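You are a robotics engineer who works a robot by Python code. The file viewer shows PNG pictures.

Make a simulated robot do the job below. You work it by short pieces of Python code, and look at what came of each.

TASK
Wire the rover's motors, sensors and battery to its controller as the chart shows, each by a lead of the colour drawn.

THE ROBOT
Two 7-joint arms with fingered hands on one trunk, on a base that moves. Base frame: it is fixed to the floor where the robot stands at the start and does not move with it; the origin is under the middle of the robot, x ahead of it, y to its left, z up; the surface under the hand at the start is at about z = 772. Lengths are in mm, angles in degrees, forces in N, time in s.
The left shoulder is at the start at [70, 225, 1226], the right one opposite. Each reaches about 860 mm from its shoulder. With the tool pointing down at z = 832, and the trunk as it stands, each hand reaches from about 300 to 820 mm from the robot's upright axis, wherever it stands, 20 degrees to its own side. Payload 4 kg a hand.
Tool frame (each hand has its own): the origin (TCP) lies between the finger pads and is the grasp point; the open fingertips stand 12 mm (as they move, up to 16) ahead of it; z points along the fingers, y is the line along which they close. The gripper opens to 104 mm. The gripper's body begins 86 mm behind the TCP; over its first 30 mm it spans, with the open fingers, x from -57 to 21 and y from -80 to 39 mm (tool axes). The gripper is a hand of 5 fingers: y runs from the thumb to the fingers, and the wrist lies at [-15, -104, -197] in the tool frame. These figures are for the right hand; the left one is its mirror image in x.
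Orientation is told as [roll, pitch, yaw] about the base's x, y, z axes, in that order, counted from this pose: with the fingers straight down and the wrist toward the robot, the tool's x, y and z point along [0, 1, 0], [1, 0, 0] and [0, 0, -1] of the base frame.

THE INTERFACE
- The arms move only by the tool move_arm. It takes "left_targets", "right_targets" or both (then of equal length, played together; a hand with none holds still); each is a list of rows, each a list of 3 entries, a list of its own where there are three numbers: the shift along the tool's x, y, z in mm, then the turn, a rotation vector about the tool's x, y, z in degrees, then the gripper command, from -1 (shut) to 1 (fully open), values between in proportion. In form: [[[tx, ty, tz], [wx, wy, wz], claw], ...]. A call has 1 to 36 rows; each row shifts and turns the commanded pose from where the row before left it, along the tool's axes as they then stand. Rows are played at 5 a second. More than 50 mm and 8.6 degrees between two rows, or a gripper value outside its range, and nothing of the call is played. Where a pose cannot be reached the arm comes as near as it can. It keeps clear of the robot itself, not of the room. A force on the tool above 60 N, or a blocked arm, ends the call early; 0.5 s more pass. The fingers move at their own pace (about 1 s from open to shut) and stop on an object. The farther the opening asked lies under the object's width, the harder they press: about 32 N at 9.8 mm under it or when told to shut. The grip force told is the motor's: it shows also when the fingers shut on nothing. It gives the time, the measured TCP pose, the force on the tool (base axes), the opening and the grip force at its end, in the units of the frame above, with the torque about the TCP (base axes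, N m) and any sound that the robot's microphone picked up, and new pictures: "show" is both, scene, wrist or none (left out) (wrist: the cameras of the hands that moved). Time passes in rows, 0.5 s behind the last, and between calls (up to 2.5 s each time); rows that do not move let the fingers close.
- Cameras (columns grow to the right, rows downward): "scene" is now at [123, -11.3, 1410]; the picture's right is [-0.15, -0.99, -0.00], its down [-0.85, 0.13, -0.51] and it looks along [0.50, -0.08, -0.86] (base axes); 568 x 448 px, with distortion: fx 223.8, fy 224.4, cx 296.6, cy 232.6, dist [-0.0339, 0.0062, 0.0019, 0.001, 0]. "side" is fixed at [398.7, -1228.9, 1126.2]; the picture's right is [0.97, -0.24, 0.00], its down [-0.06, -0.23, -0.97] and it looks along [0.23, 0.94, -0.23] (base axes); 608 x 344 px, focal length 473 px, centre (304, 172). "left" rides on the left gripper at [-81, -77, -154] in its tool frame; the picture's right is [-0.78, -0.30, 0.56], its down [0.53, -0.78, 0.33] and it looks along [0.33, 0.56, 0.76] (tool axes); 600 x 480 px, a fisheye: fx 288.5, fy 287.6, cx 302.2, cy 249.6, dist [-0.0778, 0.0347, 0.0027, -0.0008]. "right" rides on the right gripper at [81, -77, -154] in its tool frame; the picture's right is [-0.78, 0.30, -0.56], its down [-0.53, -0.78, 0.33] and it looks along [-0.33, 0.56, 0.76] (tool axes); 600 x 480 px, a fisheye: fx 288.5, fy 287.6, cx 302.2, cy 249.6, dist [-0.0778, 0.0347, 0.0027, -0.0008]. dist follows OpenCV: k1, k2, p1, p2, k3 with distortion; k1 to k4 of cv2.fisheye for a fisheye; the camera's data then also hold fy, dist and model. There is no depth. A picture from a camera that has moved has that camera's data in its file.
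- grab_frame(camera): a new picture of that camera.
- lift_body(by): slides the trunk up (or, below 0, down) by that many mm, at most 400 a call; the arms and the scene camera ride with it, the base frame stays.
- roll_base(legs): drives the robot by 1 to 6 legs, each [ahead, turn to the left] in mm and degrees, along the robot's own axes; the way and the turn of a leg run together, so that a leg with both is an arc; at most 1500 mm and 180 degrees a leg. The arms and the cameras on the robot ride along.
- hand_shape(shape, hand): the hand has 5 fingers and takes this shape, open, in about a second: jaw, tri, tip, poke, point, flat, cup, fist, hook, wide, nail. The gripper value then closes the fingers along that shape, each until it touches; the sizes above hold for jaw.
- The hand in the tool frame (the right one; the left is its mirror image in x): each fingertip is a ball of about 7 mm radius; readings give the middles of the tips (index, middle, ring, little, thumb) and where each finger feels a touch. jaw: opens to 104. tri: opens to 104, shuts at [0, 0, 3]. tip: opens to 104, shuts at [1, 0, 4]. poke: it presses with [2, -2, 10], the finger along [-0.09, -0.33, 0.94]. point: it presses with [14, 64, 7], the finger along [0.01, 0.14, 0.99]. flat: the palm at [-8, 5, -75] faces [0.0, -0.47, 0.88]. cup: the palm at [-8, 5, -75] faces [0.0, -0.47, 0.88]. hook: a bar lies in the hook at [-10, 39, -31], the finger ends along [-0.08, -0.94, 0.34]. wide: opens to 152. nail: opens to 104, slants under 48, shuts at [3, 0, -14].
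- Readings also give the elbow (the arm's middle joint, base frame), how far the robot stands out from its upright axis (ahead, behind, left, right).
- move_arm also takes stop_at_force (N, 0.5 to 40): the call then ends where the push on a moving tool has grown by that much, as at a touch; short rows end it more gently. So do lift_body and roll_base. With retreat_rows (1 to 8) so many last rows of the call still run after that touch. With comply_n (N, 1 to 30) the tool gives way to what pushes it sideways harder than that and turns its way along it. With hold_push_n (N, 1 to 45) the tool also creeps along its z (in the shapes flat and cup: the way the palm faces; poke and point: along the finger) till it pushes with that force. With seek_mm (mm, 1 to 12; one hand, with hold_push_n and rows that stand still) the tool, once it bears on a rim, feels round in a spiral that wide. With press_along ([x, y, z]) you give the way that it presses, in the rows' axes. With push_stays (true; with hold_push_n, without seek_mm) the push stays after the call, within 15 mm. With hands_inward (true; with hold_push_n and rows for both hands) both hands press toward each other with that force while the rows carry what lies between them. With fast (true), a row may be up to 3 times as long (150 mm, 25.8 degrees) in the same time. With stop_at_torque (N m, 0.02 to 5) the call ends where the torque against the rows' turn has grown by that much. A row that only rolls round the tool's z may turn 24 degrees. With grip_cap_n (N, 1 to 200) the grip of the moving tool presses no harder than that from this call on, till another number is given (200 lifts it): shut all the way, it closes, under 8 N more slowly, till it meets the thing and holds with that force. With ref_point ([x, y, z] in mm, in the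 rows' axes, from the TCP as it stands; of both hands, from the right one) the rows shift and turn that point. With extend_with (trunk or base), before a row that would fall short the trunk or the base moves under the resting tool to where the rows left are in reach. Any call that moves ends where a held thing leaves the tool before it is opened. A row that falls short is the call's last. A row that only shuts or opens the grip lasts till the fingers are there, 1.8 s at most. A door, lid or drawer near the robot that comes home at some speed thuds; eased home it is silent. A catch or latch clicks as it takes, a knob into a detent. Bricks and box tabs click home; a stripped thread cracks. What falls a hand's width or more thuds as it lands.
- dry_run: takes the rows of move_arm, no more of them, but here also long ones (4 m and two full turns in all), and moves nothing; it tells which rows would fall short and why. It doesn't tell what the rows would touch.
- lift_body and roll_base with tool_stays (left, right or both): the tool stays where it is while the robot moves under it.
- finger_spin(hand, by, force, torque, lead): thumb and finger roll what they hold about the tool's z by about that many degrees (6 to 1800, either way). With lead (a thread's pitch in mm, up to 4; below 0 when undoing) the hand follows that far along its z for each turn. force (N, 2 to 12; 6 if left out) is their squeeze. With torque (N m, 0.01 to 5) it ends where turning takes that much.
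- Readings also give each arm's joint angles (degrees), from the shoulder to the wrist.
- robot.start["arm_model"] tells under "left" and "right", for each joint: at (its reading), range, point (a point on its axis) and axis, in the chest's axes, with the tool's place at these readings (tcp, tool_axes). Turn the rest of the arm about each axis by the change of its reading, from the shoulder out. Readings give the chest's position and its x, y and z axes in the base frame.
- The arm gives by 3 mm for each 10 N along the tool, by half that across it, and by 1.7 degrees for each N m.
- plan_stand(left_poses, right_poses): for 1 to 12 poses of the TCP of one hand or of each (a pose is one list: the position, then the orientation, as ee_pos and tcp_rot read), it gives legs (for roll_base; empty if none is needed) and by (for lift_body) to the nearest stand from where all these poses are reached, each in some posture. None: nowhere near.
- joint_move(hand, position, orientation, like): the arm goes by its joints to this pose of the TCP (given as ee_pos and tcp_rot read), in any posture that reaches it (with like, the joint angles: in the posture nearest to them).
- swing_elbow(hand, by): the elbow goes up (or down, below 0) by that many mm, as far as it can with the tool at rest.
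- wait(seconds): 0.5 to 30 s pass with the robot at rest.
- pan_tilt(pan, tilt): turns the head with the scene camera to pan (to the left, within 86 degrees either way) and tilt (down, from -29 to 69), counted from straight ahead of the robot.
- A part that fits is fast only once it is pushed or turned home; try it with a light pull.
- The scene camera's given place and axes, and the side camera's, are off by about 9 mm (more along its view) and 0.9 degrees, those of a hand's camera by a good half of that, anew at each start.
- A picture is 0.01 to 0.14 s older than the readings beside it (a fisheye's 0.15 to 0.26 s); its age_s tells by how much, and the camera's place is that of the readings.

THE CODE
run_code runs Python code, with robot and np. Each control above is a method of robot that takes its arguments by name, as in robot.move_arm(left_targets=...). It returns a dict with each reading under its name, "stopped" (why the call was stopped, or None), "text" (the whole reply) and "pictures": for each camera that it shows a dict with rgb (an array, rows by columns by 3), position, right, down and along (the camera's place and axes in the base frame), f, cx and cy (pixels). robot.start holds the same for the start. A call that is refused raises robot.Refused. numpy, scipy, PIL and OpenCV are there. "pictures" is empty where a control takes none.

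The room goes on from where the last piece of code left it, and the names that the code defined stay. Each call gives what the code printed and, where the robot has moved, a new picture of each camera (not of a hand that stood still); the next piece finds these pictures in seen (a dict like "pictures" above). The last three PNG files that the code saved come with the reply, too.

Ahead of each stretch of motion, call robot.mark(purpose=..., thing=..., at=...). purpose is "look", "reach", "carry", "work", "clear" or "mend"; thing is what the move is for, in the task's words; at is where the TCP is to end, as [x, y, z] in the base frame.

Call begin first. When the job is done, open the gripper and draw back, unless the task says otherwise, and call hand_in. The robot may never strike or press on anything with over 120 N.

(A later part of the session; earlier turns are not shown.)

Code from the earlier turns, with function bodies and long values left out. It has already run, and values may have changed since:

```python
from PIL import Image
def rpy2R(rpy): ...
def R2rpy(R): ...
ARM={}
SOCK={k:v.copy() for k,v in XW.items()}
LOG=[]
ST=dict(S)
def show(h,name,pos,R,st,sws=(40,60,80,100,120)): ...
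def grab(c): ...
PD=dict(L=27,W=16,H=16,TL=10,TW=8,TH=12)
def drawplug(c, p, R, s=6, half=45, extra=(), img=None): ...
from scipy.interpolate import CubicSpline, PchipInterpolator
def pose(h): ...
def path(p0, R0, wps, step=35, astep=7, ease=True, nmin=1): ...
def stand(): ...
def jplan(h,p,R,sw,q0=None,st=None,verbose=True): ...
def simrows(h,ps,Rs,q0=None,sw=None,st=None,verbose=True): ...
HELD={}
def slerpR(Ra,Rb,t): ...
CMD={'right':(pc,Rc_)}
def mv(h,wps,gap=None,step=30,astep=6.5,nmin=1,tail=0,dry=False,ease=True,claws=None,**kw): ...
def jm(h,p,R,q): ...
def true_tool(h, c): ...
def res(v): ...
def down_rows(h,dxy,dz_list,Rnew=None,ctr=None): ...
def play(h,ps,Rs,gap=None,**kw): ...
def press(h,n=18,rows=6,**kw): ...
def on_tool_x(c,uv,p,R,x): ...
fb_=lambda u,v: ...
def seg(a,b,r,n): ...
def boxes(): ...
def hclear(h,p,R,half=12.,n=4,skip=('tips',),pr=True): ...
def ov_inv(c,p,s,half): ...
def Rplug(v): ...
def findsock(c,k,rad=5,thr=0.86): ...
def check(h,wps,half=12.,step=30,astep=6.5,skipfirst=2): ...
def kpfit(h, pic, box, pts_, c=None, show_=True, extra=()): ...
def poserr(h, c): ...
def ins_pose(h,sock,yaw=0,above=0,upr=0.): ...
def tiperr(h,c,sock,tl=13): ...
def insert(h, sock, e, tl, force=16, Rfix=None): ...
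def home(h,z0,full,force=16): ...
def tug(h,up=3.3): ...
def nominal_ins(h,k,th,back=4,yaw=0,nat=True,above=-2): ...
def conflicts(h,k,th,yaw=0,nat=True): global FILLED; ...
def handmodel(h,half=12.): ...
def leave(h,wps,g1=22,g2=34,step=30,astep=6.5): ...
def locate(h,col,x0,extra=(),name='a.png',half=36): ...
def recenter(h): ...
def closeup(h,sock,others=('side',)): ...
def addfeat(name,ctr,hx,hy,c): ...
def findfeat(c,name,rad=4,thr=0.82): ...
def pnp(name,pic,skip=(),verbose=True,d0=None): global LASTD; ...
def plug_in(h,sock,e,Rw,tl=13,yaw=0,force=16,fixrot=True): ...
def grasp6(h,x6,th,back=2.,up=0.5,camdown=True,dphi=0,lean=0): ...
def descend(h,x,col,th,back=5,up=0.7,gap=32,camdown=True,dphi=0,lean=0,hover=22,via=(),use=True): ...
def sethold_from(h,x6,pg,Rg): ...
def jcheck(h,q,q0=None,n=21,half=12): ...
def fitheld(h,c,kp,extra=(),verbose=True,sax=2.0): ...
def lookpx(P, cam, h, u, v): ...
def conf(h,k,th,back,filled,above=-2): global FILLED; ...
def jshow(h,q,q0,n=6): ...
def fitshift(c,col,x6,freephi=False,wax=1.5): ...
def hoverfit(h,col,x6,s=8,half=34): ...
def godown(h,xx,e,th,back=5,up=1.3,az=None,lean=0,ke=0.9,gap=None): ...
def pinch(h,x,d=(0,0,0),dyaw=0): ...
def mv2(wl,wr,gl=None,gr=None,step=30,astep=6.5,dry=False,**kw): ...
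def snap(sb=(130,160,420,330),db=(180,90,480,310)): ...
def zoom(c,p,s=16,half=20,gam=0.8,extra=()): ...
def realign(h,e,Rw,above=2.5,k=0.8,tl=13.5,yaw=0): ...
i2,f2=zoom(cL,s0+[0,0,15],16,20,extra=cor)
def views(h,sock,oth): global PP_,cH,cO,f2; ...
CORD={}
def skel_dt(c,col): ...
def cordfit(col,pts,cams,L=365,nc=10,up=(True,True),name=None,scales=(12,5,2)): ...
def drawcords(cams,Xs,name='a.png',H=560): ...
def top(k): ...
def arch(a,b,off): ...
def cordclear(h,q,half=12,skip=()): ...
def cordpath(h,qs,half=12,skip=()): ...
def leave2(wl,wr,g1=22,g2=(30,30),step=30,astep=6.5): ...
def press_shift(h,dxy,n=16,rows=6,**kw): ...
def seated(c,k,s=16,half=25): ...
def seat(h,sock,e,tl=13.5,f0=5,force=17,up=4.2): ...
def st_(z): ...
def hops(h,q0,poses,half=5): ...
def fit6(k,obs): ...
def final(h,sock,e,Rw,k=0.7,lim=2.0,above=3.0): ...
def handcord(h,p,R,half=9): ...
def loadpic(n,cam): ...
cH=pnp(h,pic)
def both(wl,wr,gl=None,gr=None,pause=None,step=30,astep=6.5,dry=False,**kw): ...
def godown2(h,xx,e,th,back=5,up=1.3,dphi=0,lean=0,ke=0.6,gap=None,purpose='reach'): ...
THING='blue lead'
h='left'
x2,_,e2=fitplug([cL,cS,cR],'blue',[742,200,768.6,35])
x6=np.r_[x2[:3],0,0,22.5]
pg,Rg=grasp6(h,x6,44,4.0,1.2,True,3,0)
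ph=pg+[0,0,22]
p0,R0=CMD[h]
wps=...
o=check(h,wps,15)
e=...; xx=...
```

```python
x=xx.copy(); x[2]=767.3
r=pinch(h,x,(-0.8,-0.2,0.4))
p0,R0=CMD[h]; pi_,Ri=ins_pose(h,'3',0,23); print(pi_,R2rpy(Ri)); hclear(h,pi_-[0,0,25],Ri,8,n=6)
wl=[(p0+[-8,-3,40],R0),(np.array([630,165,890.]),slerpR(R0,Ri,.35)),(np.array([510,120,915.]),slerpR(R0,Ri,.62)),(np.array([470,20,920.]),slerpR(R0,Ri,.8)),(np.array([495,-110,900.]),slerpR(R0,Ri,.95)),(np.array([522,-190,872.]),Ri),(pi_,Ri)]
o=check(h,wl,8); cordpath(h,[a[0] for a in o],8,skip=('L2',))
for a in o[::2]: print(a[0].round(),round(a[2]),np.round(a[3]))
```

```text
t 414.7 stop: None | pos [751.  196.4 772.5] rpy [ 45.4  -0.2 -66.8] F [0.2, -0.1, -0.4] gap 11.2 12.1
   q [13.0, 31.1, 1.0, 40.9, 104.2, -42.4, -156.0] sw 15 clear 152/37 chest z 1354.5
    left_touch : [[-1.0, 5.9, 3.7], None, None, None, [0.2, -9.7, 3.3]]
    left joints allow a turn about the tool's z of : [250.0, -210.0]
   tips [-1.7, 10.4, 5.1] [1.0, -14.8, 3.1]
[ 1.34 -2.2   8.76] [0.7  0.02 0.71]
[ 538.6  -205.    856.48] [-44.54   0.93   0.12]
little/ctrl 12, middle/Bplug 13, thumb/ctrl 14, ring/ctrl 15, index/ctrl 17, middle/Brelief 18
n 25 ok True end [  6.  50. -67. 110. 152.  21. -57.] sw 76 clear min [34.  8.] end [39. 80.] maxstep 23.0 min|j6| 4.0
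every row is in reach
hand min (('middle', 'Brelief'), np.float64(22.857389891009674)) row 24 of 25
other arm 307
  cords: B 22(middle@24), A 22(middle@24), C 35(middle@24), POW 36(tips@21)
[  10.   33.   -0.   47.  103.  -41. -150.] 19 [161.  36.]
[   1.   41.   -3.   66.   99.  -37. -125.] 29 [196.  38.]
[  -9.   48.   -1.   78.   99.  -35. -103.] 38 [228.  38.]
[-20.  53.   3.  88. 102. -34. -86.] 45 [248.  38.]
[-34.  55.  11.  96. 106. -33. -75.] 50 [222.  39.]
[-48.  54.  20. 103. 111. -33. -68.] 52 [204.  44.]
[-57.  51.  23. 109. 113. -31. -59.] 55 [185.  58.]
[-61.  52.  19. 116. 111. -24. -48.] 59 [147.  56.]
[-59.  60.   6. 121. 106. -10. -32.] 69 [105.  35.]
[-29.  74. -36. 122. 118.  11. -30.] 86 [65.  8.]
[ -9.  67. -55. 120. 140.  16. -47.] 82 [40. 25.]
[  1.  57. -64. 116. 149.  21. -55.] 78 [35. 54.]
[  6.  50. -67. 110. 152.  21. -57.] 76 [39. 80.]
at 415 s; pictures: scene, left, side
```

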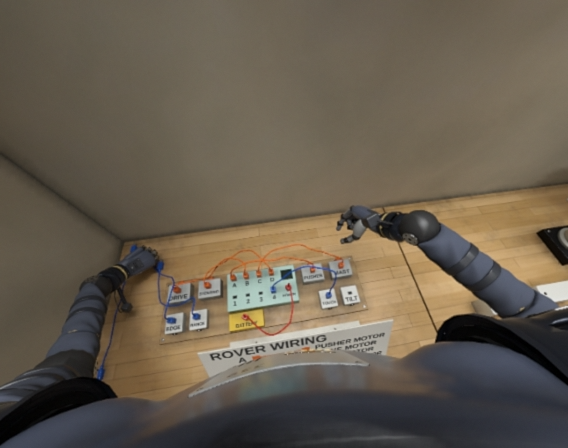

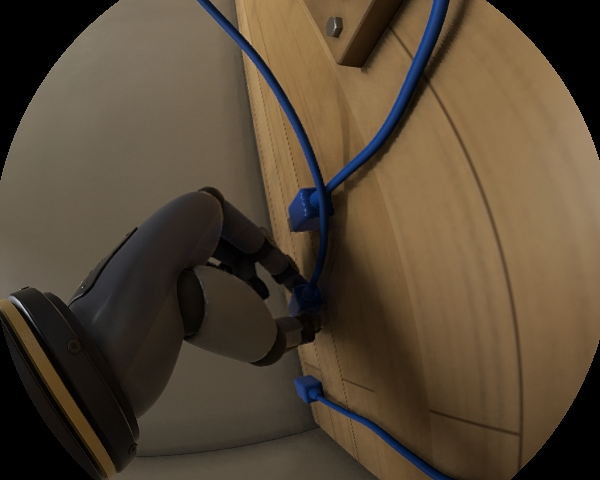

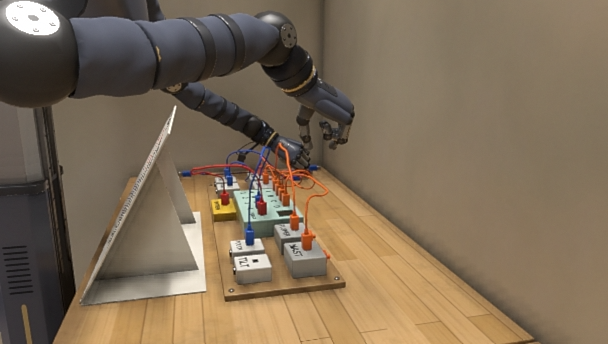

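```python
wl1=wl[:3]; o=check(h,wl1,8)
W=[(np.array([472,-10,925.]),slerpR(R0,Ri,.82),34),(np.array([512,-160,888.]),slerpR(R0,Ri,.97),48)]
qs=hops(h,o[-1][0],W,8)
w2=[(np.array([527,-195,868.]),Ri),(pi_,Ri)]
oo=simrows(h,*path(W[-1][0],W[-1][1],w2+[(pi_-[0,0,25],Ri)],20),q0=qs[-1]); print([(int(a[3][0]),int(a[0][5])) for a in oo]); cordpath(h,[a[0] for a in oo],8,skip=('L2',))
oo=simrows(h,*path(W[0][0],W[0][1],wl[4:]+[(pi_-[0,0,25],Ri)],25),q0=qs[0]); print([(int(a[3][0]),int(a[0][5])) for a in oo])
```

```text
n 13 ok True end [-54.  52.  23. 106. 113. -33. -62.] sw 53 clear min [161.  36.] end [195.  51.] maxstep 13.0 min|j6| 32.0
every row is in reach
hand min (('wrist', 'wallL'), np.float64(38.13091673201126)) row 3 of 13
other arm 415
[-51.  31.  19. 122.  83. -41. -26.] clear [106.  51.] tcp [[510, 120, 915], [498, 92, 913], [487, 64, 913], [480, 38, 915], [475, 13, 919], [472, -10, 925]]
hand min ('wrist', 'wallL') 52 at 0.0 other arm 416
  cords: L2 31(tips@4), L1 53(tips@9), B 97(tips@2), D 123(tips@10)
[-29.  41. -22. 119.  35. -21.  39.] clear [ 42. 111.] tcp [[472, -10, 925], [485, -40, 909], [497, -70, 898], [506, -100, 891], [512, -130, 888], [512, -160, 888]]
hand min ('wrist', 'chart') 47 at 1.0 other arm 340
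  cords: L1 31(little@5), POW 40(thumb@10), A 50(middle@10), L2 51(little@2)
n 6 ok True end [-19.  31. -30. 104.  35. -19.  37.] sw 42 clear min [ 28. 120.] end [ 34. 159.] maxstep 4.0 min|j6| 19.0
[(39, -22), (32, -22), (28, -23), (27, -23), (32, -20), (33, -18)]
  cords: B 19(middle@5), A 21(middle@5), C 33(middle@4), POW 35(thumb@5)
n 11 ok True end [-27.   9.  -7. 104.  52. -37.  -3.] sw 12 clear min [  5. 148.] end [  6. 261.] maxstep 6.0 min|j6| 37.0
[(95, -40), (78, -40), (63, -40), (50, -40), (41, -41), (36, -41), (38, -41), (20, -41), (7, -41), (5, -38), (6, -36)]
at 415 s; pictures: scene, side
```

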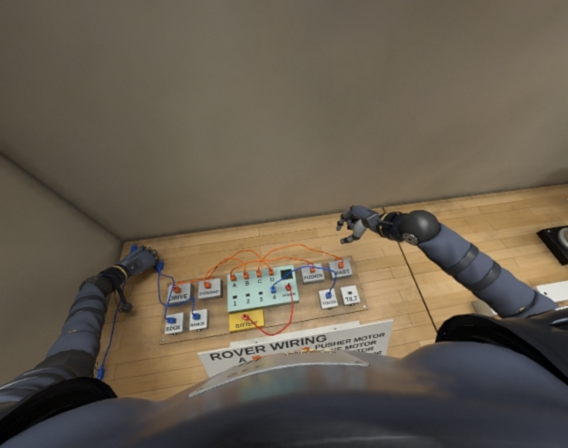

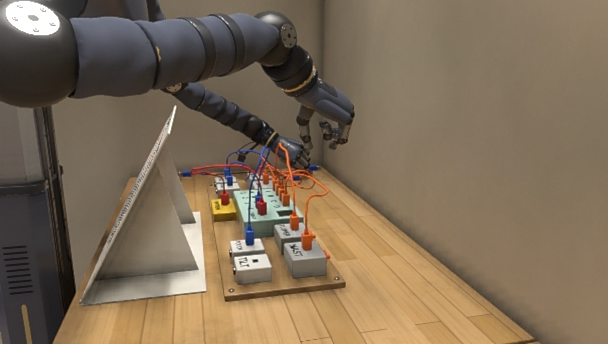

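```python
import inspect
o=check(h,wl1)
q0=np.array(o[-1][0])
for sws in [(34,48),(40,55),(42,60)]:
    print(sws)
    qq=hops(h,q0,[(W[0][0],W[0][1],sws[0]),(W[1][0],W[1][1],sws[1])])
P=grab('scene') if False else None
```

```text
n 13 ok True end [-54.  52.  23. 106. 113. -33. -62.] sw 53 clear min [161.  36.] end [195.  51.] maxstep 13.0 min|j6| 32.0
every row is in reach
hand min (('wrist', 'wallL'), np.float64(38.13091673201126)) row 3 of 13
other arm 415
(34, 48)
[-51.  31.  19. 122.  83. -41. -26.] clear [106.  51.] tcp [[510, 120, 915], [498, 92, 913], [487, 64, 913], [480, 38, 915], [475, 13, 919], [472, -10, 925]]
hand min ('wrist', 'wallL') 52 at 0.0 other arm 416
  cords: L2 32(tips@4), L1 54(tips@9), B 99(tips@2), D 125(tips@10)
[-29.  41. -22. 119.  35. -21.  39.] clear [ 42. 111.] tcp [[472, -10, 925], [485, -40, 909], [497, -70, 898], [506, -100, 891], [512, -130, 888], [512, -160, 888]]
hand min ('wrist', 'chart') 47 at 1.0 other arm 340
  cords: L1 31(little@5), POW 42(thumb@10), A 50(middle@10), L2 51(little@2)
(40, 55)
[-52.  36.  17. 122.  85. -36. -25.] clear [106.  51.] tcp [[510, 120, 915], [498, 92, 912], [488, 65, 912], [481, 39, 914], [475, 14, 919], [472, -10, 925]]
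hand min ('wrist', 'wallL') 52 at 0.0 other arm 420
  cords: L2 31(tips@4), L1 54(tips@9), B 98(tips@2), D 125(tips@10)
[-25.  46. -29. 119.  23. -18.  55.] clear [42. 90.] tcp [[472, -10, 925], [484, -40, 907], [496, -71, 895], [506, -101, 888], [512, -131, 887], [512, -160, 888]]
hand min ('wrist', 'chart') 47 at 1.0 other arm 340
  cords: L1 29(little@5), POW 42(thumb@10), A 50(middle@10), L2 51(little@2)
(42, 60)
[-53.  38.  17. 122.  85. -34. -24.] clear [106.  51.] tcp [[510, 120, 915], [498, 93, 912], [489, 66, 912], [481, 40, 914], [476, 14, 918], [472, -10, 925]]
hand min ('wrist', 'wallL') 52 at 0.0 other arm 421
  cords: L2 30(tips@4), L1 54(tips@9), B 98(tips@2), D 125(tips@9)
[-22.  50. -34. 119.  13. -17.  69.] clear [42. 77.] tcp [[472, -10, 925], [485, -42, 905], [498, -72, 893], [508, -102, 887], [514, -132, 886], [512, -160, 888]]
hand min ('wrist', 'chart') 47 at 1.0 other arm 340
  cords: L1 28(little@5), POW 42(thumb@10), L2 50(little@2), A 50(middle@10)
at 415 s; pictures: scene, side
```

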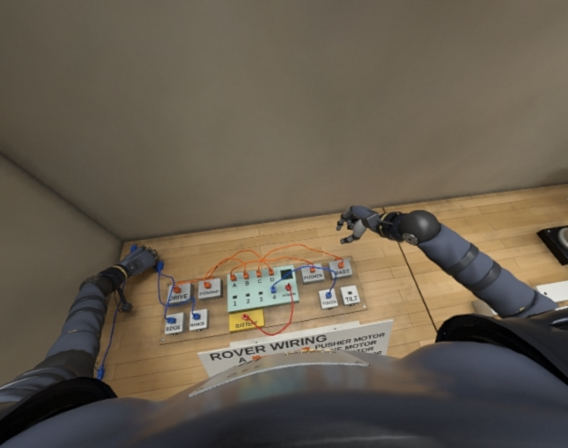

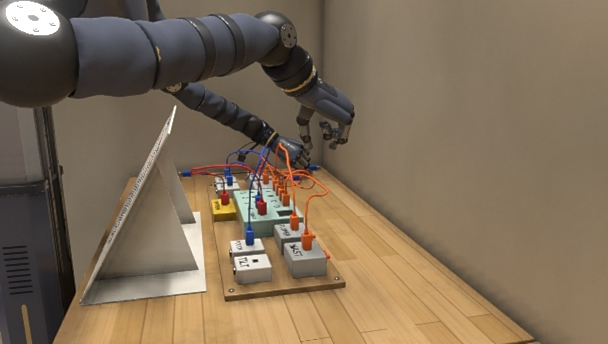

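```python
robot.mark(purpose='carry',thing='blue lead (EDGE to socket 3)',at=[float(x) for x in pi_])
r=mv(h,wl1)
q=jplan(h,W[0][0],W[0][1],36,verbose=False)[0]; print(q.round(),ST['left_joint angles'])
if not r['stopped']:
    r=jm(h,W[0][0],W[0][1],q)
```

```text
t 417.8 stop: None | pos [510.7 118.9 917.7] rpy [-11.2 -12.9 -24. ] F [-0.5, -0.1, 0.2] gap 9.6 12.1
   q [-54.5, 51.1, 23.9, 107.2, 111.8, -32.9, -62.1] sw 53 clear 193/53 chest z 1354.8
    left_touch : [[-1.3, 5.8, 4.6], None, None, None, [0.0, -9.9, 3.2]]
    left joints allow a turn about the tool's z of : [160.0, -10.0]
[-51.  33.  19. 122.  83. -39. -25.] [-54.5, 51.1, 23.9, 107.2, 111.8, -32.9, -62.1]
t 419.7 stop: None | pos [473.6 -11.3 925.7] rpy [-29.9  -7.3 -10.3] F [-0.2, -0.7, -0.1] gap 9.6 12.0
   q [-51.3, 33.4, 18.1, 122.0, 83.5, -38.5, -25.4] sw 37 clear 105/133 chest z 1355.1
    left_touch : [[-0.5, 6.2, 3.9], None, None, None, [-0.7, -9.4, 3.1]]
at 420 s; pictures: scene, left, side
```

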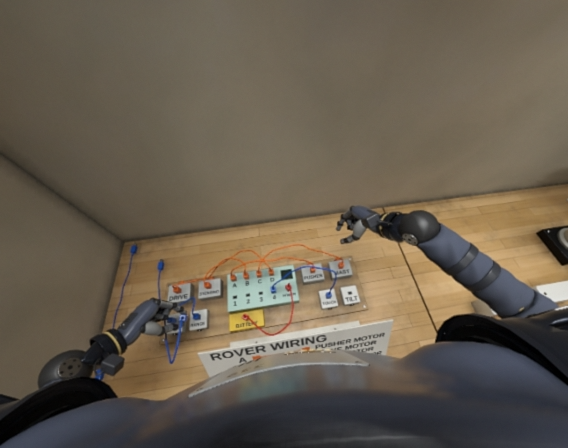

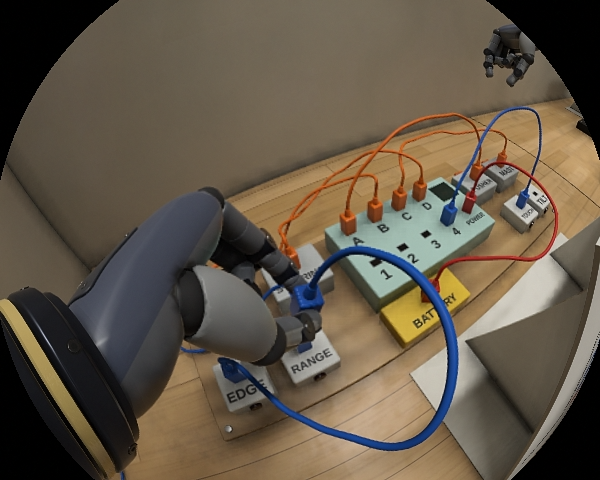

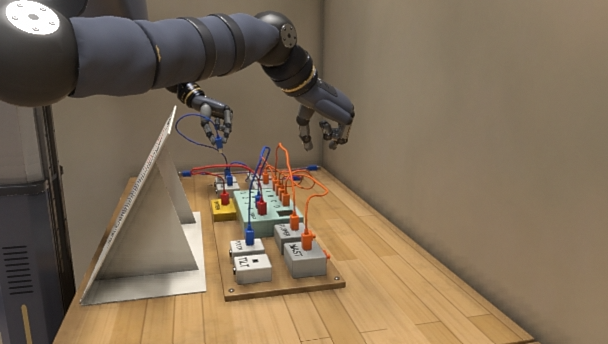

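```python
q=jplan(h,W[1][0],W[1][1],50,verbose=False)[0]; print(q.round())
r=jm(h,W[1][0],W[1][1],q)
o=check(h,w2)
print(r['stopped'],r['left_force'] if 'left_force' in r else '')
if not r['stopped'] and min(x[3][0] for x in o)>15:
    r=mv(h,w2)
    grab(h); views('left','3','right')
```

```text
[-28.  42. -24. 119.  32. -20.  43.]
t 421.8 stop: None | pos [ 512.6 -160.7  887.6] rpy [-42.3  -0.6  -1.4] F [-0.5, -1.1, -0.7] gap 9.6 11.8
   q [-27.5, 42.4, -24.5, 118.4, 32.0, -20.2, 43.6] sw 50 clear 41/104 chest z 1354.6
    left_touch : [[-0.6, 6.8, 4.2], None, None, None, [-1.5, -10.8, 3.0]]
n 4 ok True end [-20.  33. -29. 110.  31. -22.  43.] sw 43 clear min [ 29. 114.] end [ 29. 150.] maxstep 4.0 min|j6| 21.0
every row is in reach
hand min (('middle', 'Brelief'), np.float64(22.857389891009674)) row 3 of 4
other arm 306
None 
t 423.0 stop: None | pos [ 539.2 -206.9  855.2] rpy [-44.8   1.1   0.1] F [0.2, -0.8, -0.6] gap 9.6 12.0
   q [-19.7, 32.7, -29.6, 109.7, 30.9, -21.9, 42.4] sw 43 clear 28/151 chest z 1354.6
    left_touch : [[-1.0, 6.0, 4.4], None, None, None, [-1.3, -10.0, 3.5]]
    left joints allow a turn about the tool's z of : [300.0, -70.0]
pnp left 10 [] [-0.54 -1.14 -3.98 -0.19  0.04 -0.01] res med 0.07 max 1.05
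pnp right 19 ['TILT'] [-0.27  0.01  0.57  0.08  0.11  0.16] res med 0.05 max 1.59
[-1.7, 10.4, 5.1] [-0.5, -15.0, 2.9]
at 423 s; pictures: scene, left, side, a.png
```

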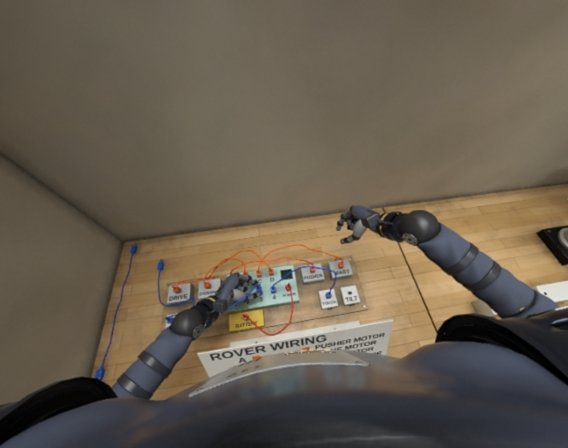

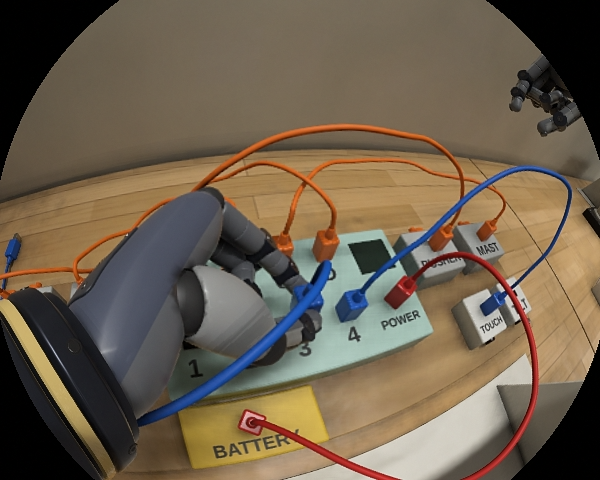

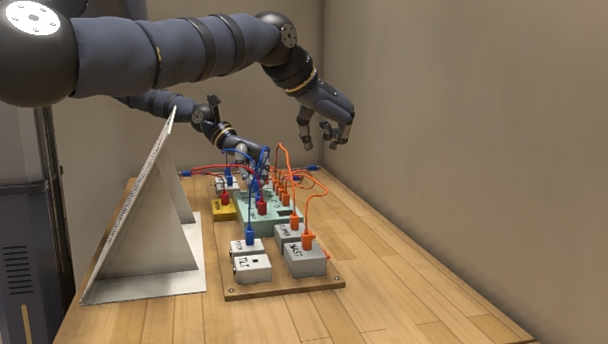

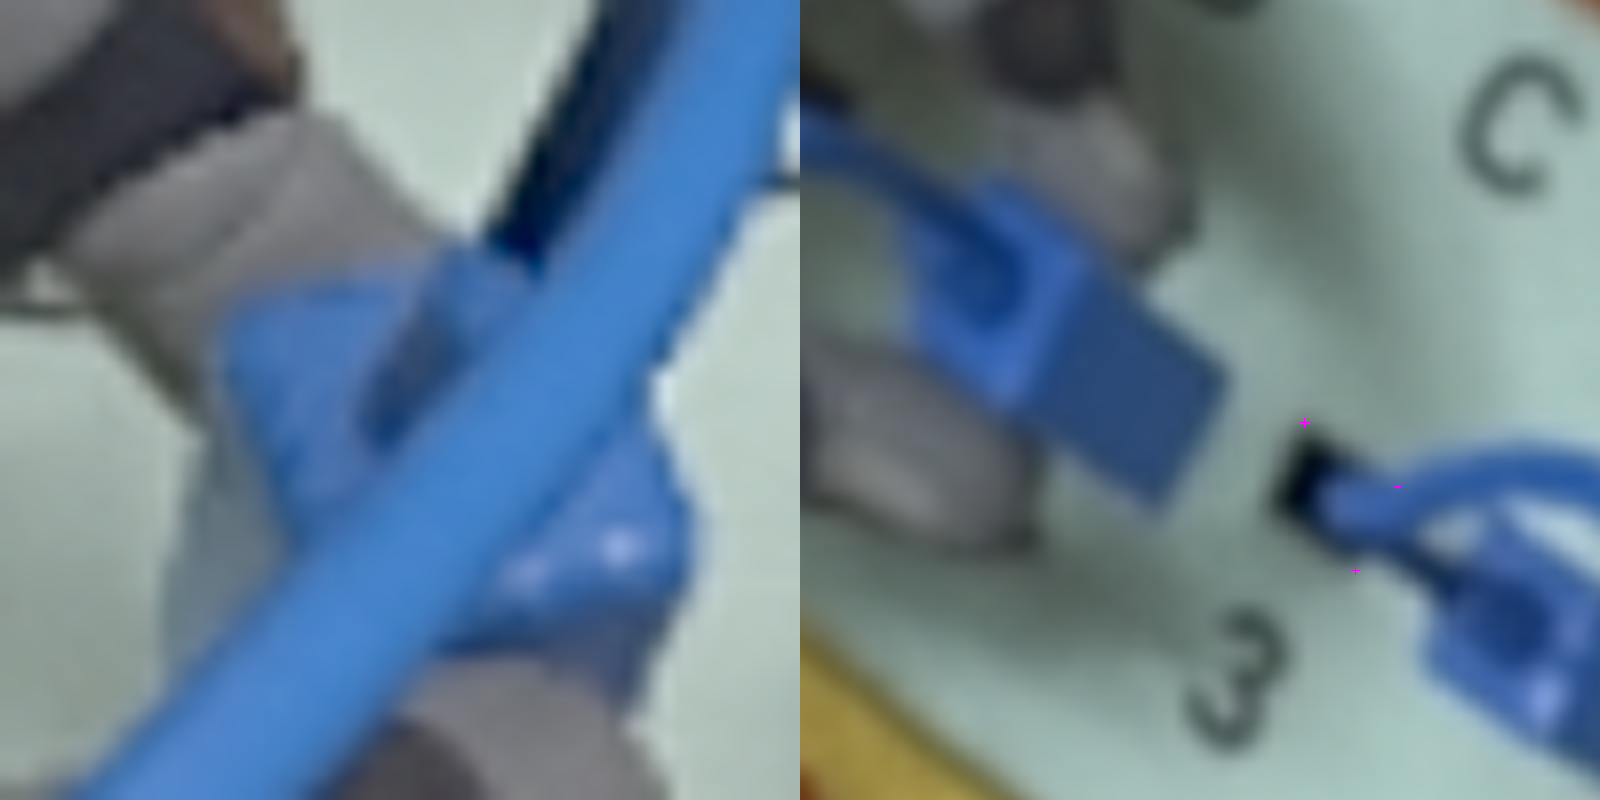

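```python
pt,Rt=true_tool(h,cH); pw=pt+Rt@HELD[h][0]; Rw=Rt@HELD[h][1]
a=drawplug(cH,pw,Rw,16,25)[1]; b=drawplug(cO,pw,Rw,16,25)[1]
Image.fromarray(np.hstack([a,b])).save('k.png')
```

```text
at 423 s; pictures: k.png
```

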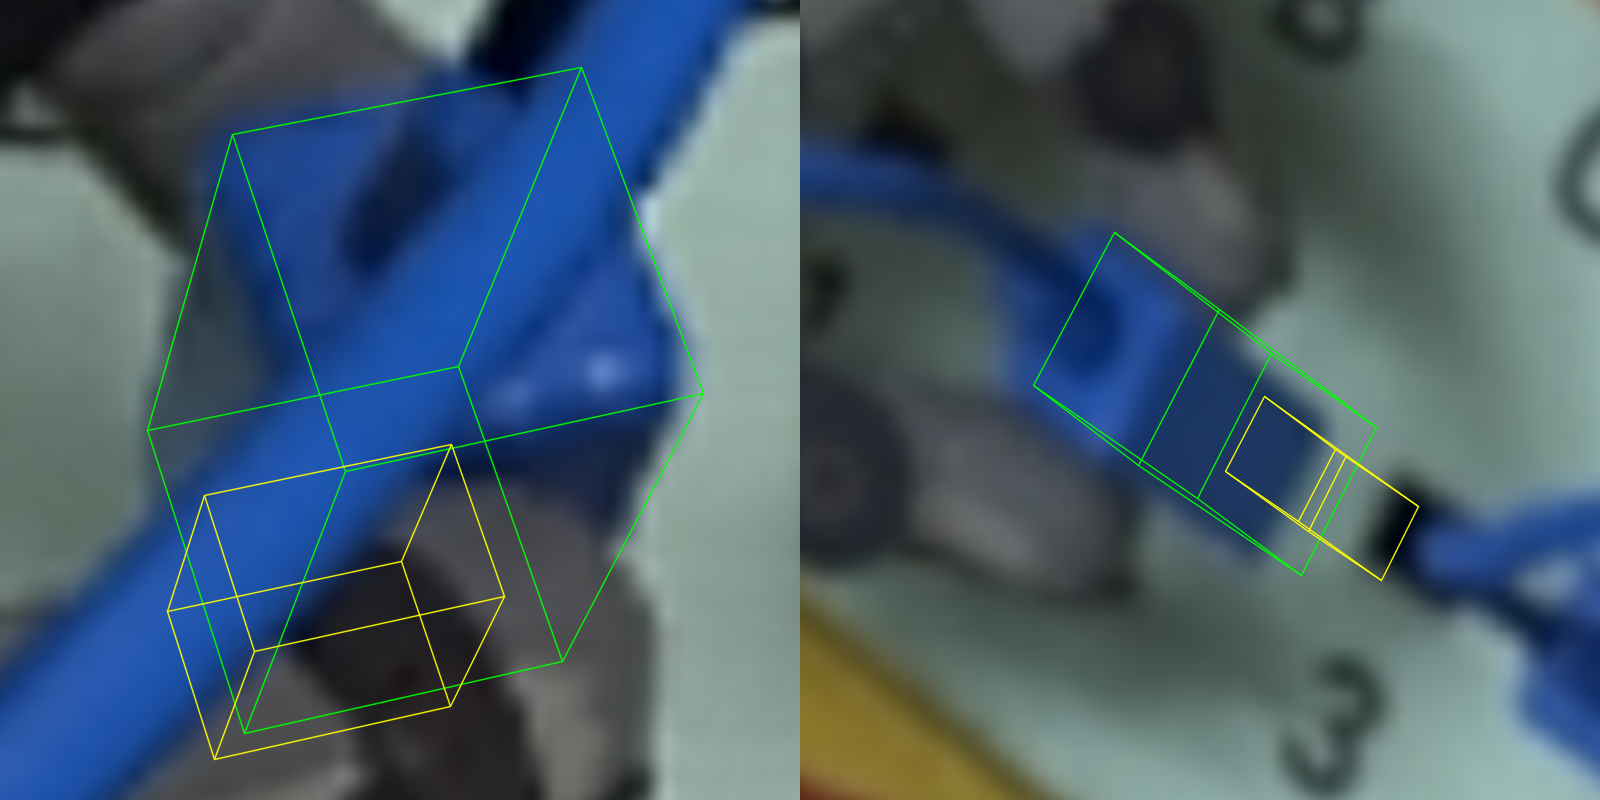

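```python
ex=[(cO,f2(292,250),(-13.5,7.5,7.3),.6),(cO,f2(218,410),(-13.5,-7.5,7.3),.6),(cO,f2(432,375),(13.5,7.5,7.3),.5),(cO,f2(360,527),(13.5,-7.5,7.3),.5),(cO,f2(180,165),(-13.5,7.5,-7.3),1.0),(cO,f2(100,320),(-13.5,-7.5,-7.3),1.0)]
pts=[(212,305),None,(703,575),None,None,(510,285),(160,625)]
for _ in range(2): kpfit(h,PP_[h],(280,268),pts,c=cH,extra=ex,show_=False)
e,Rw=tiperr(h,cH,'3',13.5)
pt,Rt=true_tool(h,cH); pw=pt+Rt@HELD[h][0]
a=drawplug(cH,pw,Rw,16,25)[1]; b=drawplug(cO,pw,Rw,16,25)[1]
Image.fromarray(np.hstack([a,b])).save('k.png')
```

```text
held change [-2.8  -1.42 -1.83  0.45  0.46 -2.46] res [ 1.  -0.2 -0.1 -1.2 -0.1  0.8 -1.5  0.2 -0.1 -0.  -1.4 -0.7  1.3  0.6  0.3 -0.3  0.4  0.4  0.   0.1]
held [ 0.7  -3.66  5.5 ] [ 0.71 -0.03  0.71] [0.01 1.   0.03]
held change [-0.15 -0.1  -0.05 -0.   -0.   -0.06] res [ 1.  -0.2 -0.1 -1.1 -0.1  0.7 -1.5  0.3 -0.2 -0.  -1.6 -0.7  1.1  0.6  0.1 -0.2  0.3  0.4 -0.1  0. ]
held [ 0.62 -3.76  5.36] [ 0.71 -0.03  0.71] [0.01 1.   0.03]
tip-socket [-3.96  1.62 14.71] axis [-0.05  0.   -1.  ] yaw -0.5
at 423 s; pictures: k.png
```

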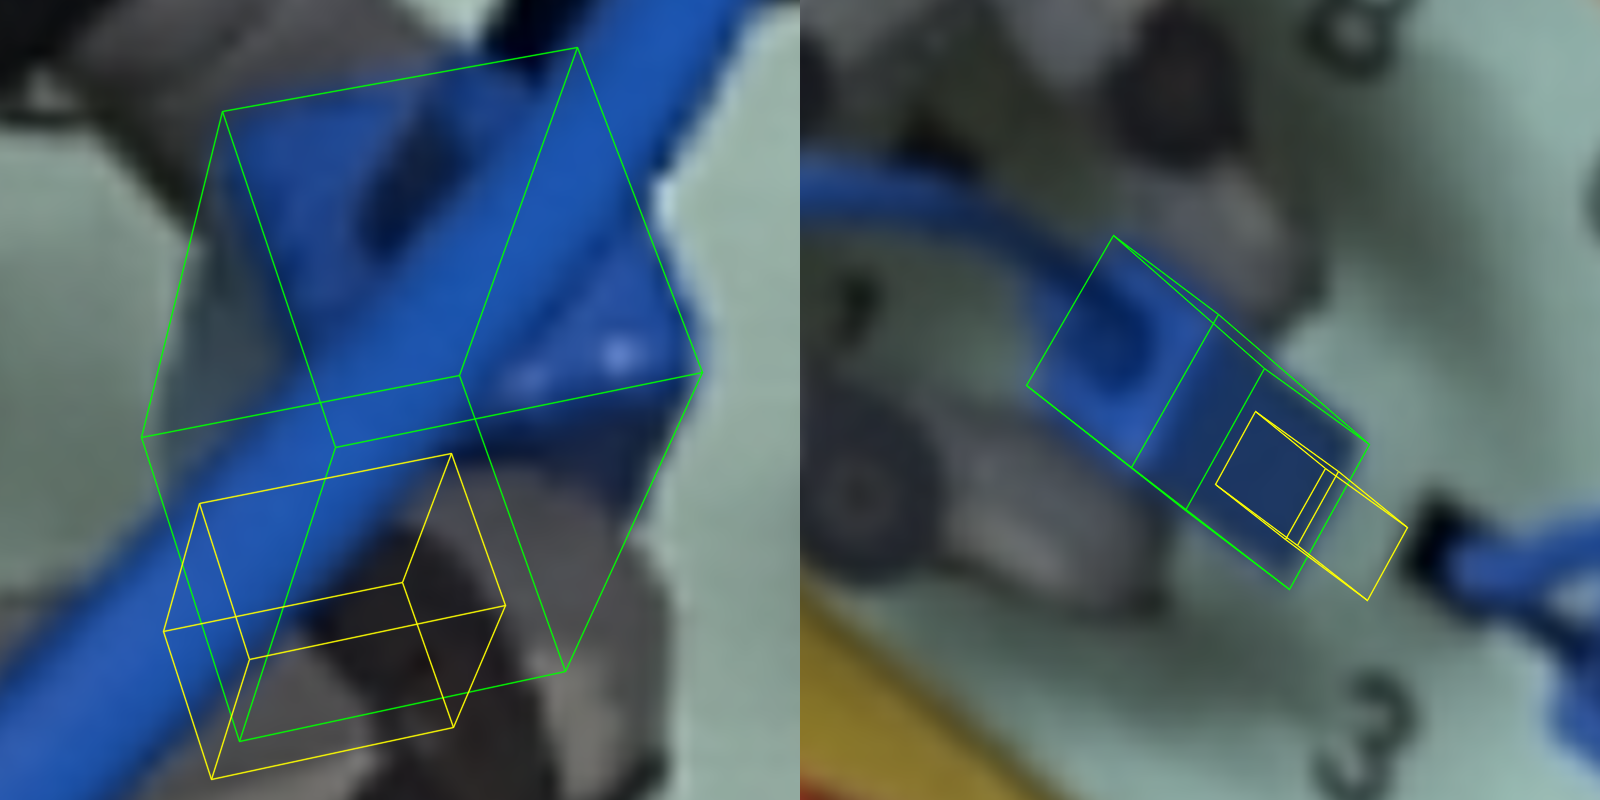

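```python
THING='blue lead (EDGE to socket 3)'
ok=final(h,'3',e,Rw,k=0.6,above=3); print(ok)
```

```text
t 424.3 stop: None | pos [ 542.1 -206.2  845.1] rpy [-44.6  -0.6   0.5] F [0.6, -0.5, 0.6] gap 9.6 12.0
   q [-19.3, 31.8, -30.5, 106.7, 30.5, -18.3, 41.1] sw 43 clear 30/156 chest z 1354.6
    left_touch : [[-0.7, 6.1, 4.8], None, None, None, [-1.4, -10.5, 3.0]]
    left joints allow a turn about the tool's z of : [290.0, -60.0]
   tips moved [[0.0, 0.0, 0.0], [0.0, 0.0, 0.0]]
pnp left 11 ['TILT'] [ 1.   -1.23 -0.09 -0.23 -0.01  0.08] res med 0.11 max 1.23
tip-socket [1.55 0.04 1.57] axis [-0.02  0.01 -1.  ] yaw -0.1
t 425.6 stop: stopped in row 4 (left hand): the force on the tool changed by as much as was asked; the commanded pose now lies on the row's line, as far along as the tool got | pos [ 540.4 -208.2  841.1] rpy [-44.6  -0.6   0.4] F [-1.6, 0.1, 0.5] gap 9.6 12.5
   q [-19.1, 31.9, -30.8, 106.1, 30.7, -17.8, 40.9] sw 43 clear 31/155 chest z 1354.6
    left_touch : [[-1.1, 5.4, 4.0], None, None, None, [-0.5, -10.1, 2.8]]
    left joints allow a turn about the tool's z of : [290.0, -60.0]
    stopped in row 4 (left hand) : the force on the tool changed by as much as was asked; the commanded pose now lies on the row's line, as far along as the tool got
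   tip in 2.4 of 13.5
False
at 426 s; pictures: scene, left, side
```

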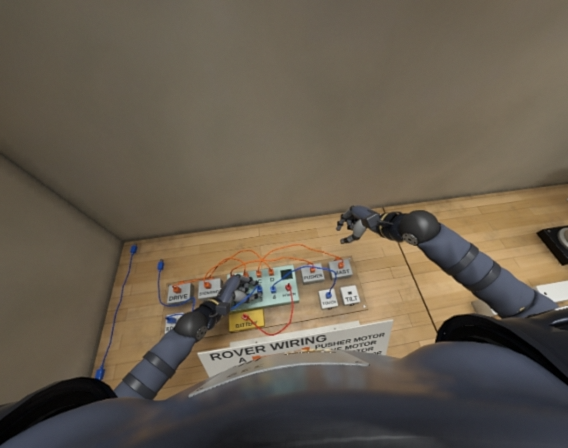

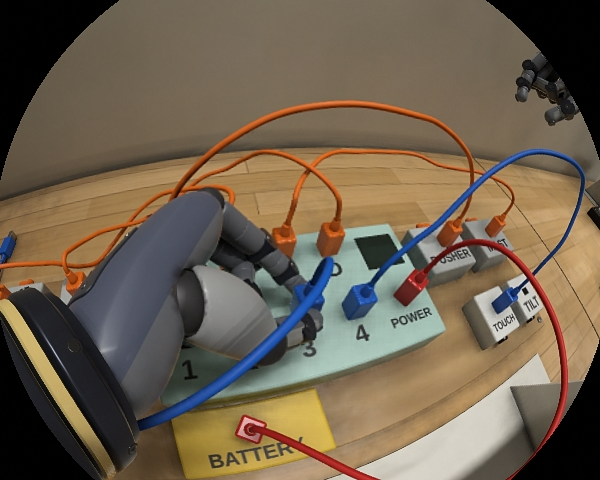

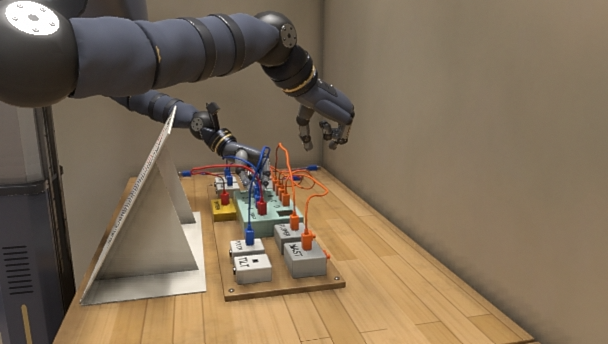

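```python
grab(h); views('left','3','right'); e,Rw=tiperr(h,cH,'3',13.5)
pt,Rt=true_tool(h,cH); pw=pt+Rt@HELD[h][0]
s0=SOCK['3']; cor=[s0+[a*4.5,b*6.5,0] for a in(-1,1) for b in(-1,1)]
a=drawplug(cH,pw,Rw,16,25)[1]; b=drawplug(cO,pw,Rw,16,25,extra=cor)[1]
Image.fromarray(np.hstack([a,b])).save('k.png'); print(ST['left_ft_force'],PD)
```

```text
pnp left 11 ['TILT'] [-1.14 -1.94  0.31 -0.23 -0.07 -0.  ] res med 0.10 max 0.82
pnp right 18 ['TILT'] [-0.38  0.04  0.9   0.1   0.1   0.16] res med 0.05 max 1.64
[-1.7, 10.4, 5.1] [-2.3, -14.7, 2.2]
tip-socket [ 1.31 -0.04 -2.56] axis [-0.02  0.01 -1.  ] yaw -0.1
[-1.6, 0.1, 0.5] {'L': 27, 'W': 15, 'H': 14.6, 'TL': 13, 'TW': 7.7, 'TH': 11.5}
at 426 s; pictures: a.png, k.png
```

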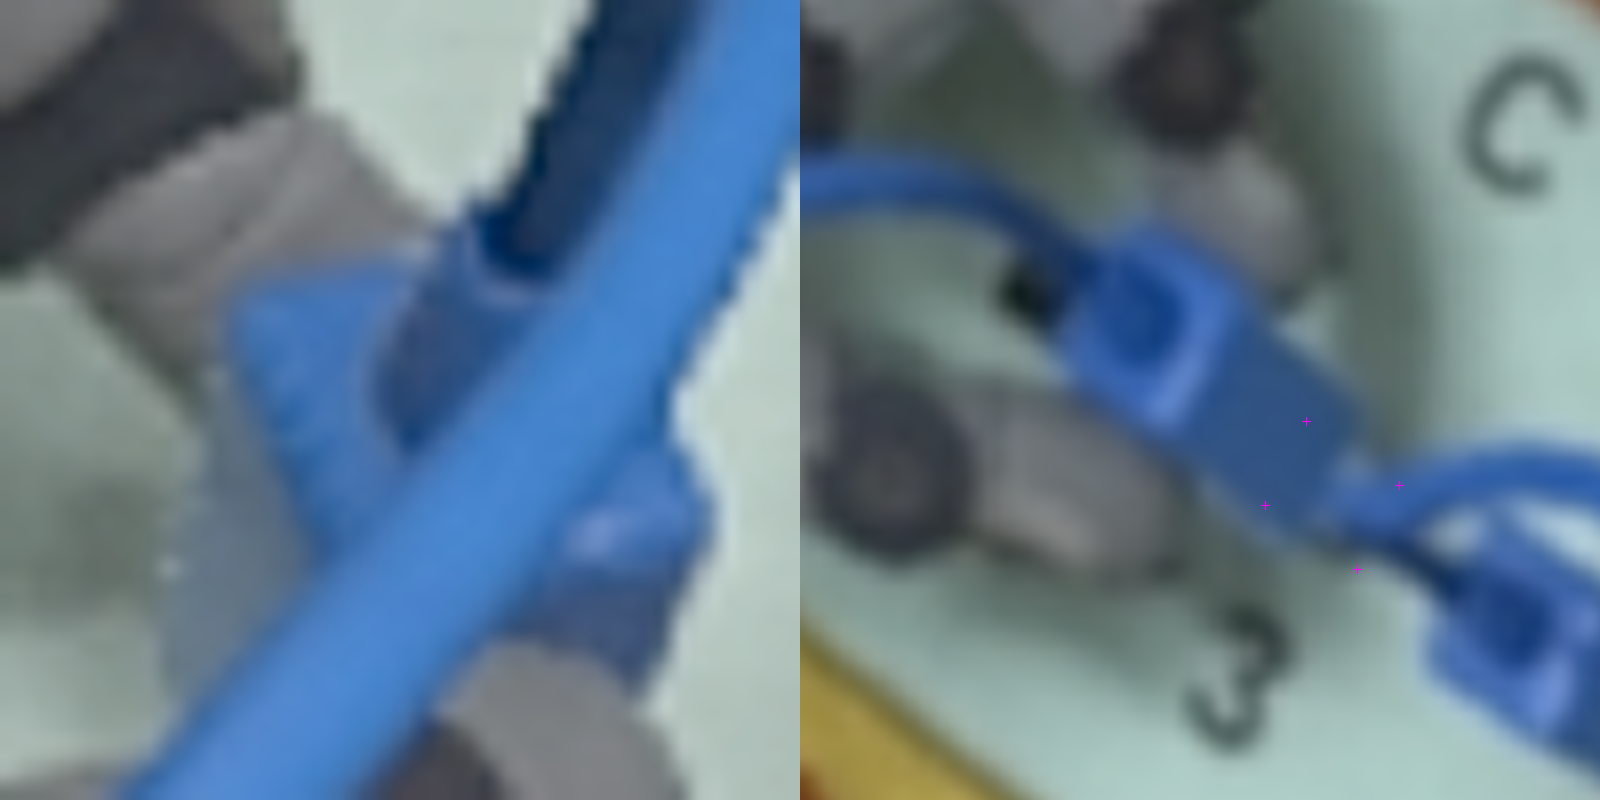

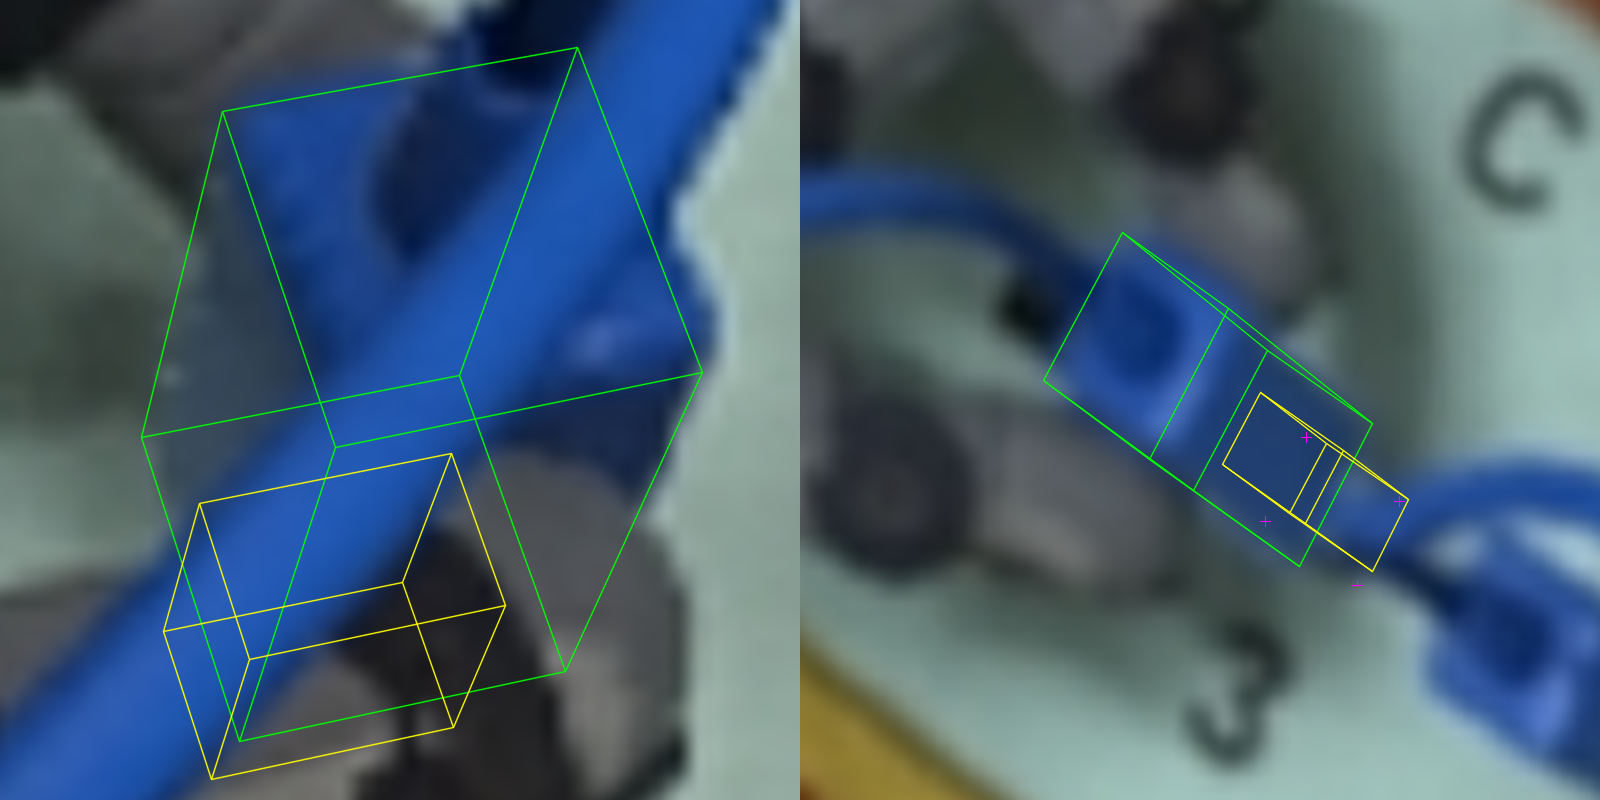

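```python
ex=[(cO,f2(448,280),(-13.5,7.5,7.3),.6),(cO,f2(375,438),(-13.5,-7.5,7.3),.6),(cO,f2(570,410),(13.5,7.5,7.3),.6),(cO,f2(498,557),(13.5,-7.5,7.3),.7),(cO,f2(335,203),(-13.5,7.5,-7.3),.8),(cO,f2(255,352),(-13.5,-7.5,-7.3),.8)]
pts=[(218,285),None,(722,540),None,None,(525,245),(158,635)]
for _ in range(2): kpfit(h,PP_[h],(280,268),pts,c=cH,extra=ex,show_=False)
e,Rw=tiperr(h,cH,'3',13.5)
pt,Rt=true_tool(h,cH); pw=pt+Rt@HELD[h][0]
a=drawplug(cH,pw,Rw,16,25)[1]; b=drawplug(cO,pw,Rw,16,25,extra=cor)[1]
Image.fromarray(np.hstack([a,b])).save('k.png'); print(LOG[-1][1][:1500])
```

```text
held change [ 0.1   0.44  0.65 -1.15  1.25 -3.11] res [ 1.5 -0.2 -0.4 -1.3 -0.2  0.4 -0.8  0.4 -0.3  0.7 -1.2 -0.3  0.6  0.2  0.3 -0.4  0.   0.7 -0.1  0.4]
held [ 0.24 -3.33  5.9 ] [ 0.72 -0.08  0.69] [0.07 1.   0.05]
held change [ 0.04  0.03  0.02 -0.07  0.   -0.  ] res [ 1.5 -0.2 -0.4 -1.4 -0.2  0.4 -0.8  0.4 -0.3  0.6 -1.1 -0.3  0.7  0.2  0.3 -0.4  0.   0.7 -0.1  0.4]
held [ 0.26 -3.3   5.94] [ 0.72 -0.08  0.69] [0.07 1.   0.05]
tip-socket [ 0.3  -0.13 -2.64] axis [-0.08  0.03 -1.  ] yaw 1.1
Traceback (most recent call last):
  File "code280", line 7, in <module>
    Image.fromarray(np.hstack([a,b])).save('k.png'); print(LOG[-1][1][:1500])
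                                                           ~~~~~~~~~~^^^^^^^
KeyError: slice(None, 1500, None)
at 426 s; pictures: k.png
```

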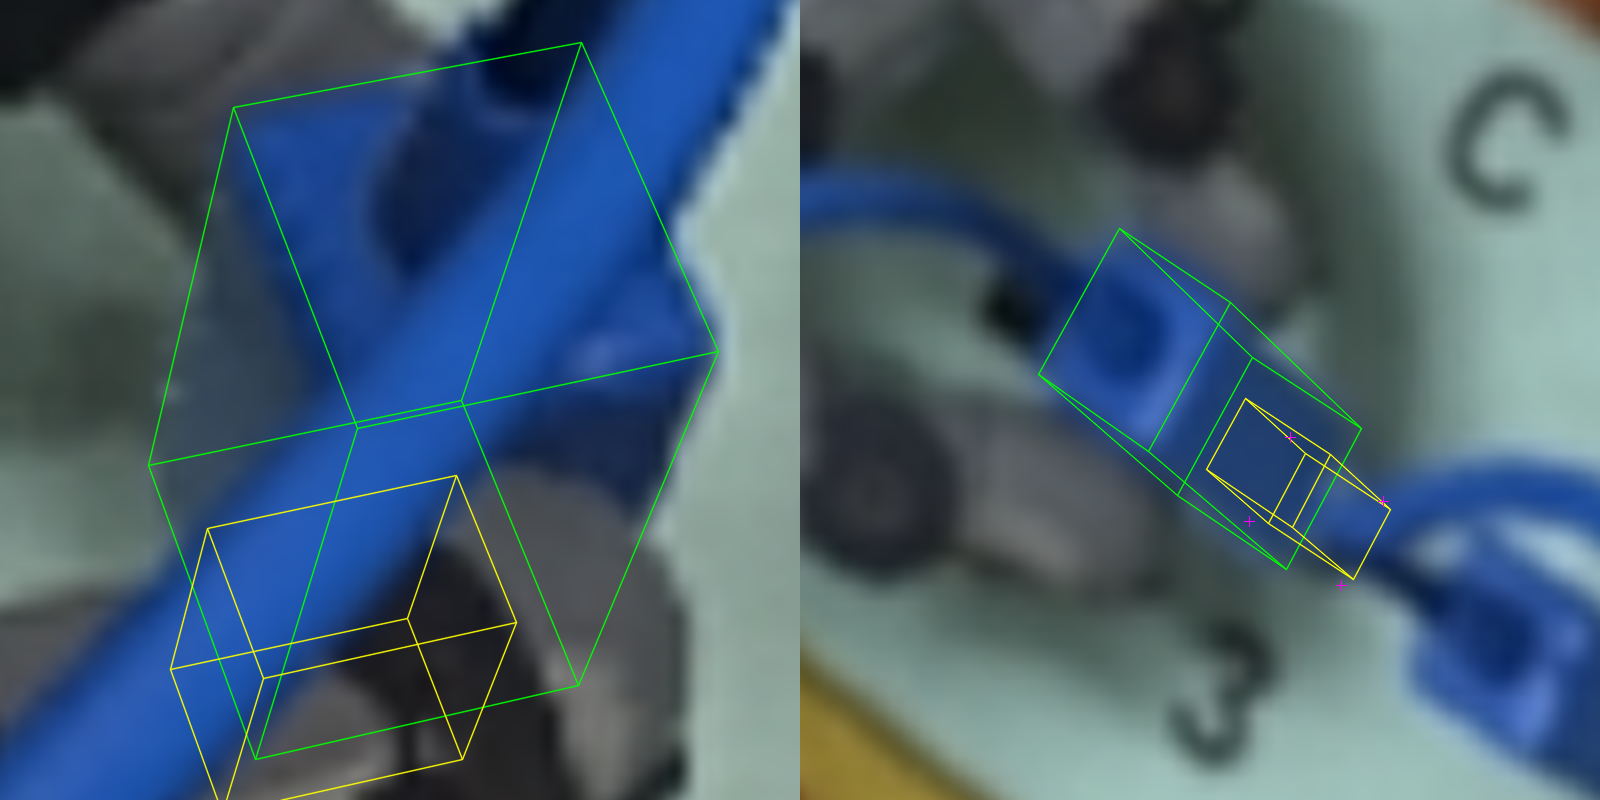

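```python
z0=pose(h)[0][2]
r=play(h,*down_rows(h,np.array([-2.0,0.6]),[0.5,1.5,2,2,2,2,1.5]),stop_at_force=6); dep=z0-pose(h)[0][2]+2.6; print('tip in',dep)
if dep>4.5:
    r=press(h,17,7,grip_cap_n=32); print('total',z0-pose(h)[0][2]+2.6)
```

```text
t 427.5 stop: stopped in row 7 (left hand): the force on the tool changed by as much as was asked; the commanded pose now lies on the row's line, as far along as the tool got | pos [ 540.2 -205.8  835.2] rpy [-44.6  -0.7   0.5] F [1.0, -0.1, 1.0] gap 9.7 12.5
   q [-19.0, 31.8, -31.4, 104.9, 30.9, -16.6, 40.6] sw 43 clear 31/156 chest z 1354.6
    left_touch : [[-1.2, 6.7, 4.0], None, None, None, [-1.1, -9.2, 3.5]]
    left joints allow a turn about the tool's z of : [290.0, -60.0]
    stopped in row 7 (left hand) : the force on the tool changed by as much as was asked; the commanded pose now lies on the row's line, as far along as the tool got
tip in 8.496784043442494
t 429.2 stop: None | pos [ 540.6 -207.1  829.4] rpy [-45.1  -1.    0.5] F [-2.8, 1.0, 12.7] gap 8.3 32.4
   q [-18.1, 32.2, -32.6, 103.0, 31.9, -14.4, 40.2] sw 45 clear 34/154 chest z 1355.3
    left_mean force : [-1.8, 1.53, 11.44]
    left_touch : [[-0.3, 6.8, 4.3], None, None, None, [-2.2, -8.1, 1.8]]
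    right_mean force : [0.05, 0.08, 0.14]
    left joints allow a turn about the tool's z of : [290.0, -60.0]
    heard : snap
   sank 5.8 cmd [ 537.92 -206.04  822.62]
total 14.345963127565573
at 429 s; pictures: scene, left, side
```

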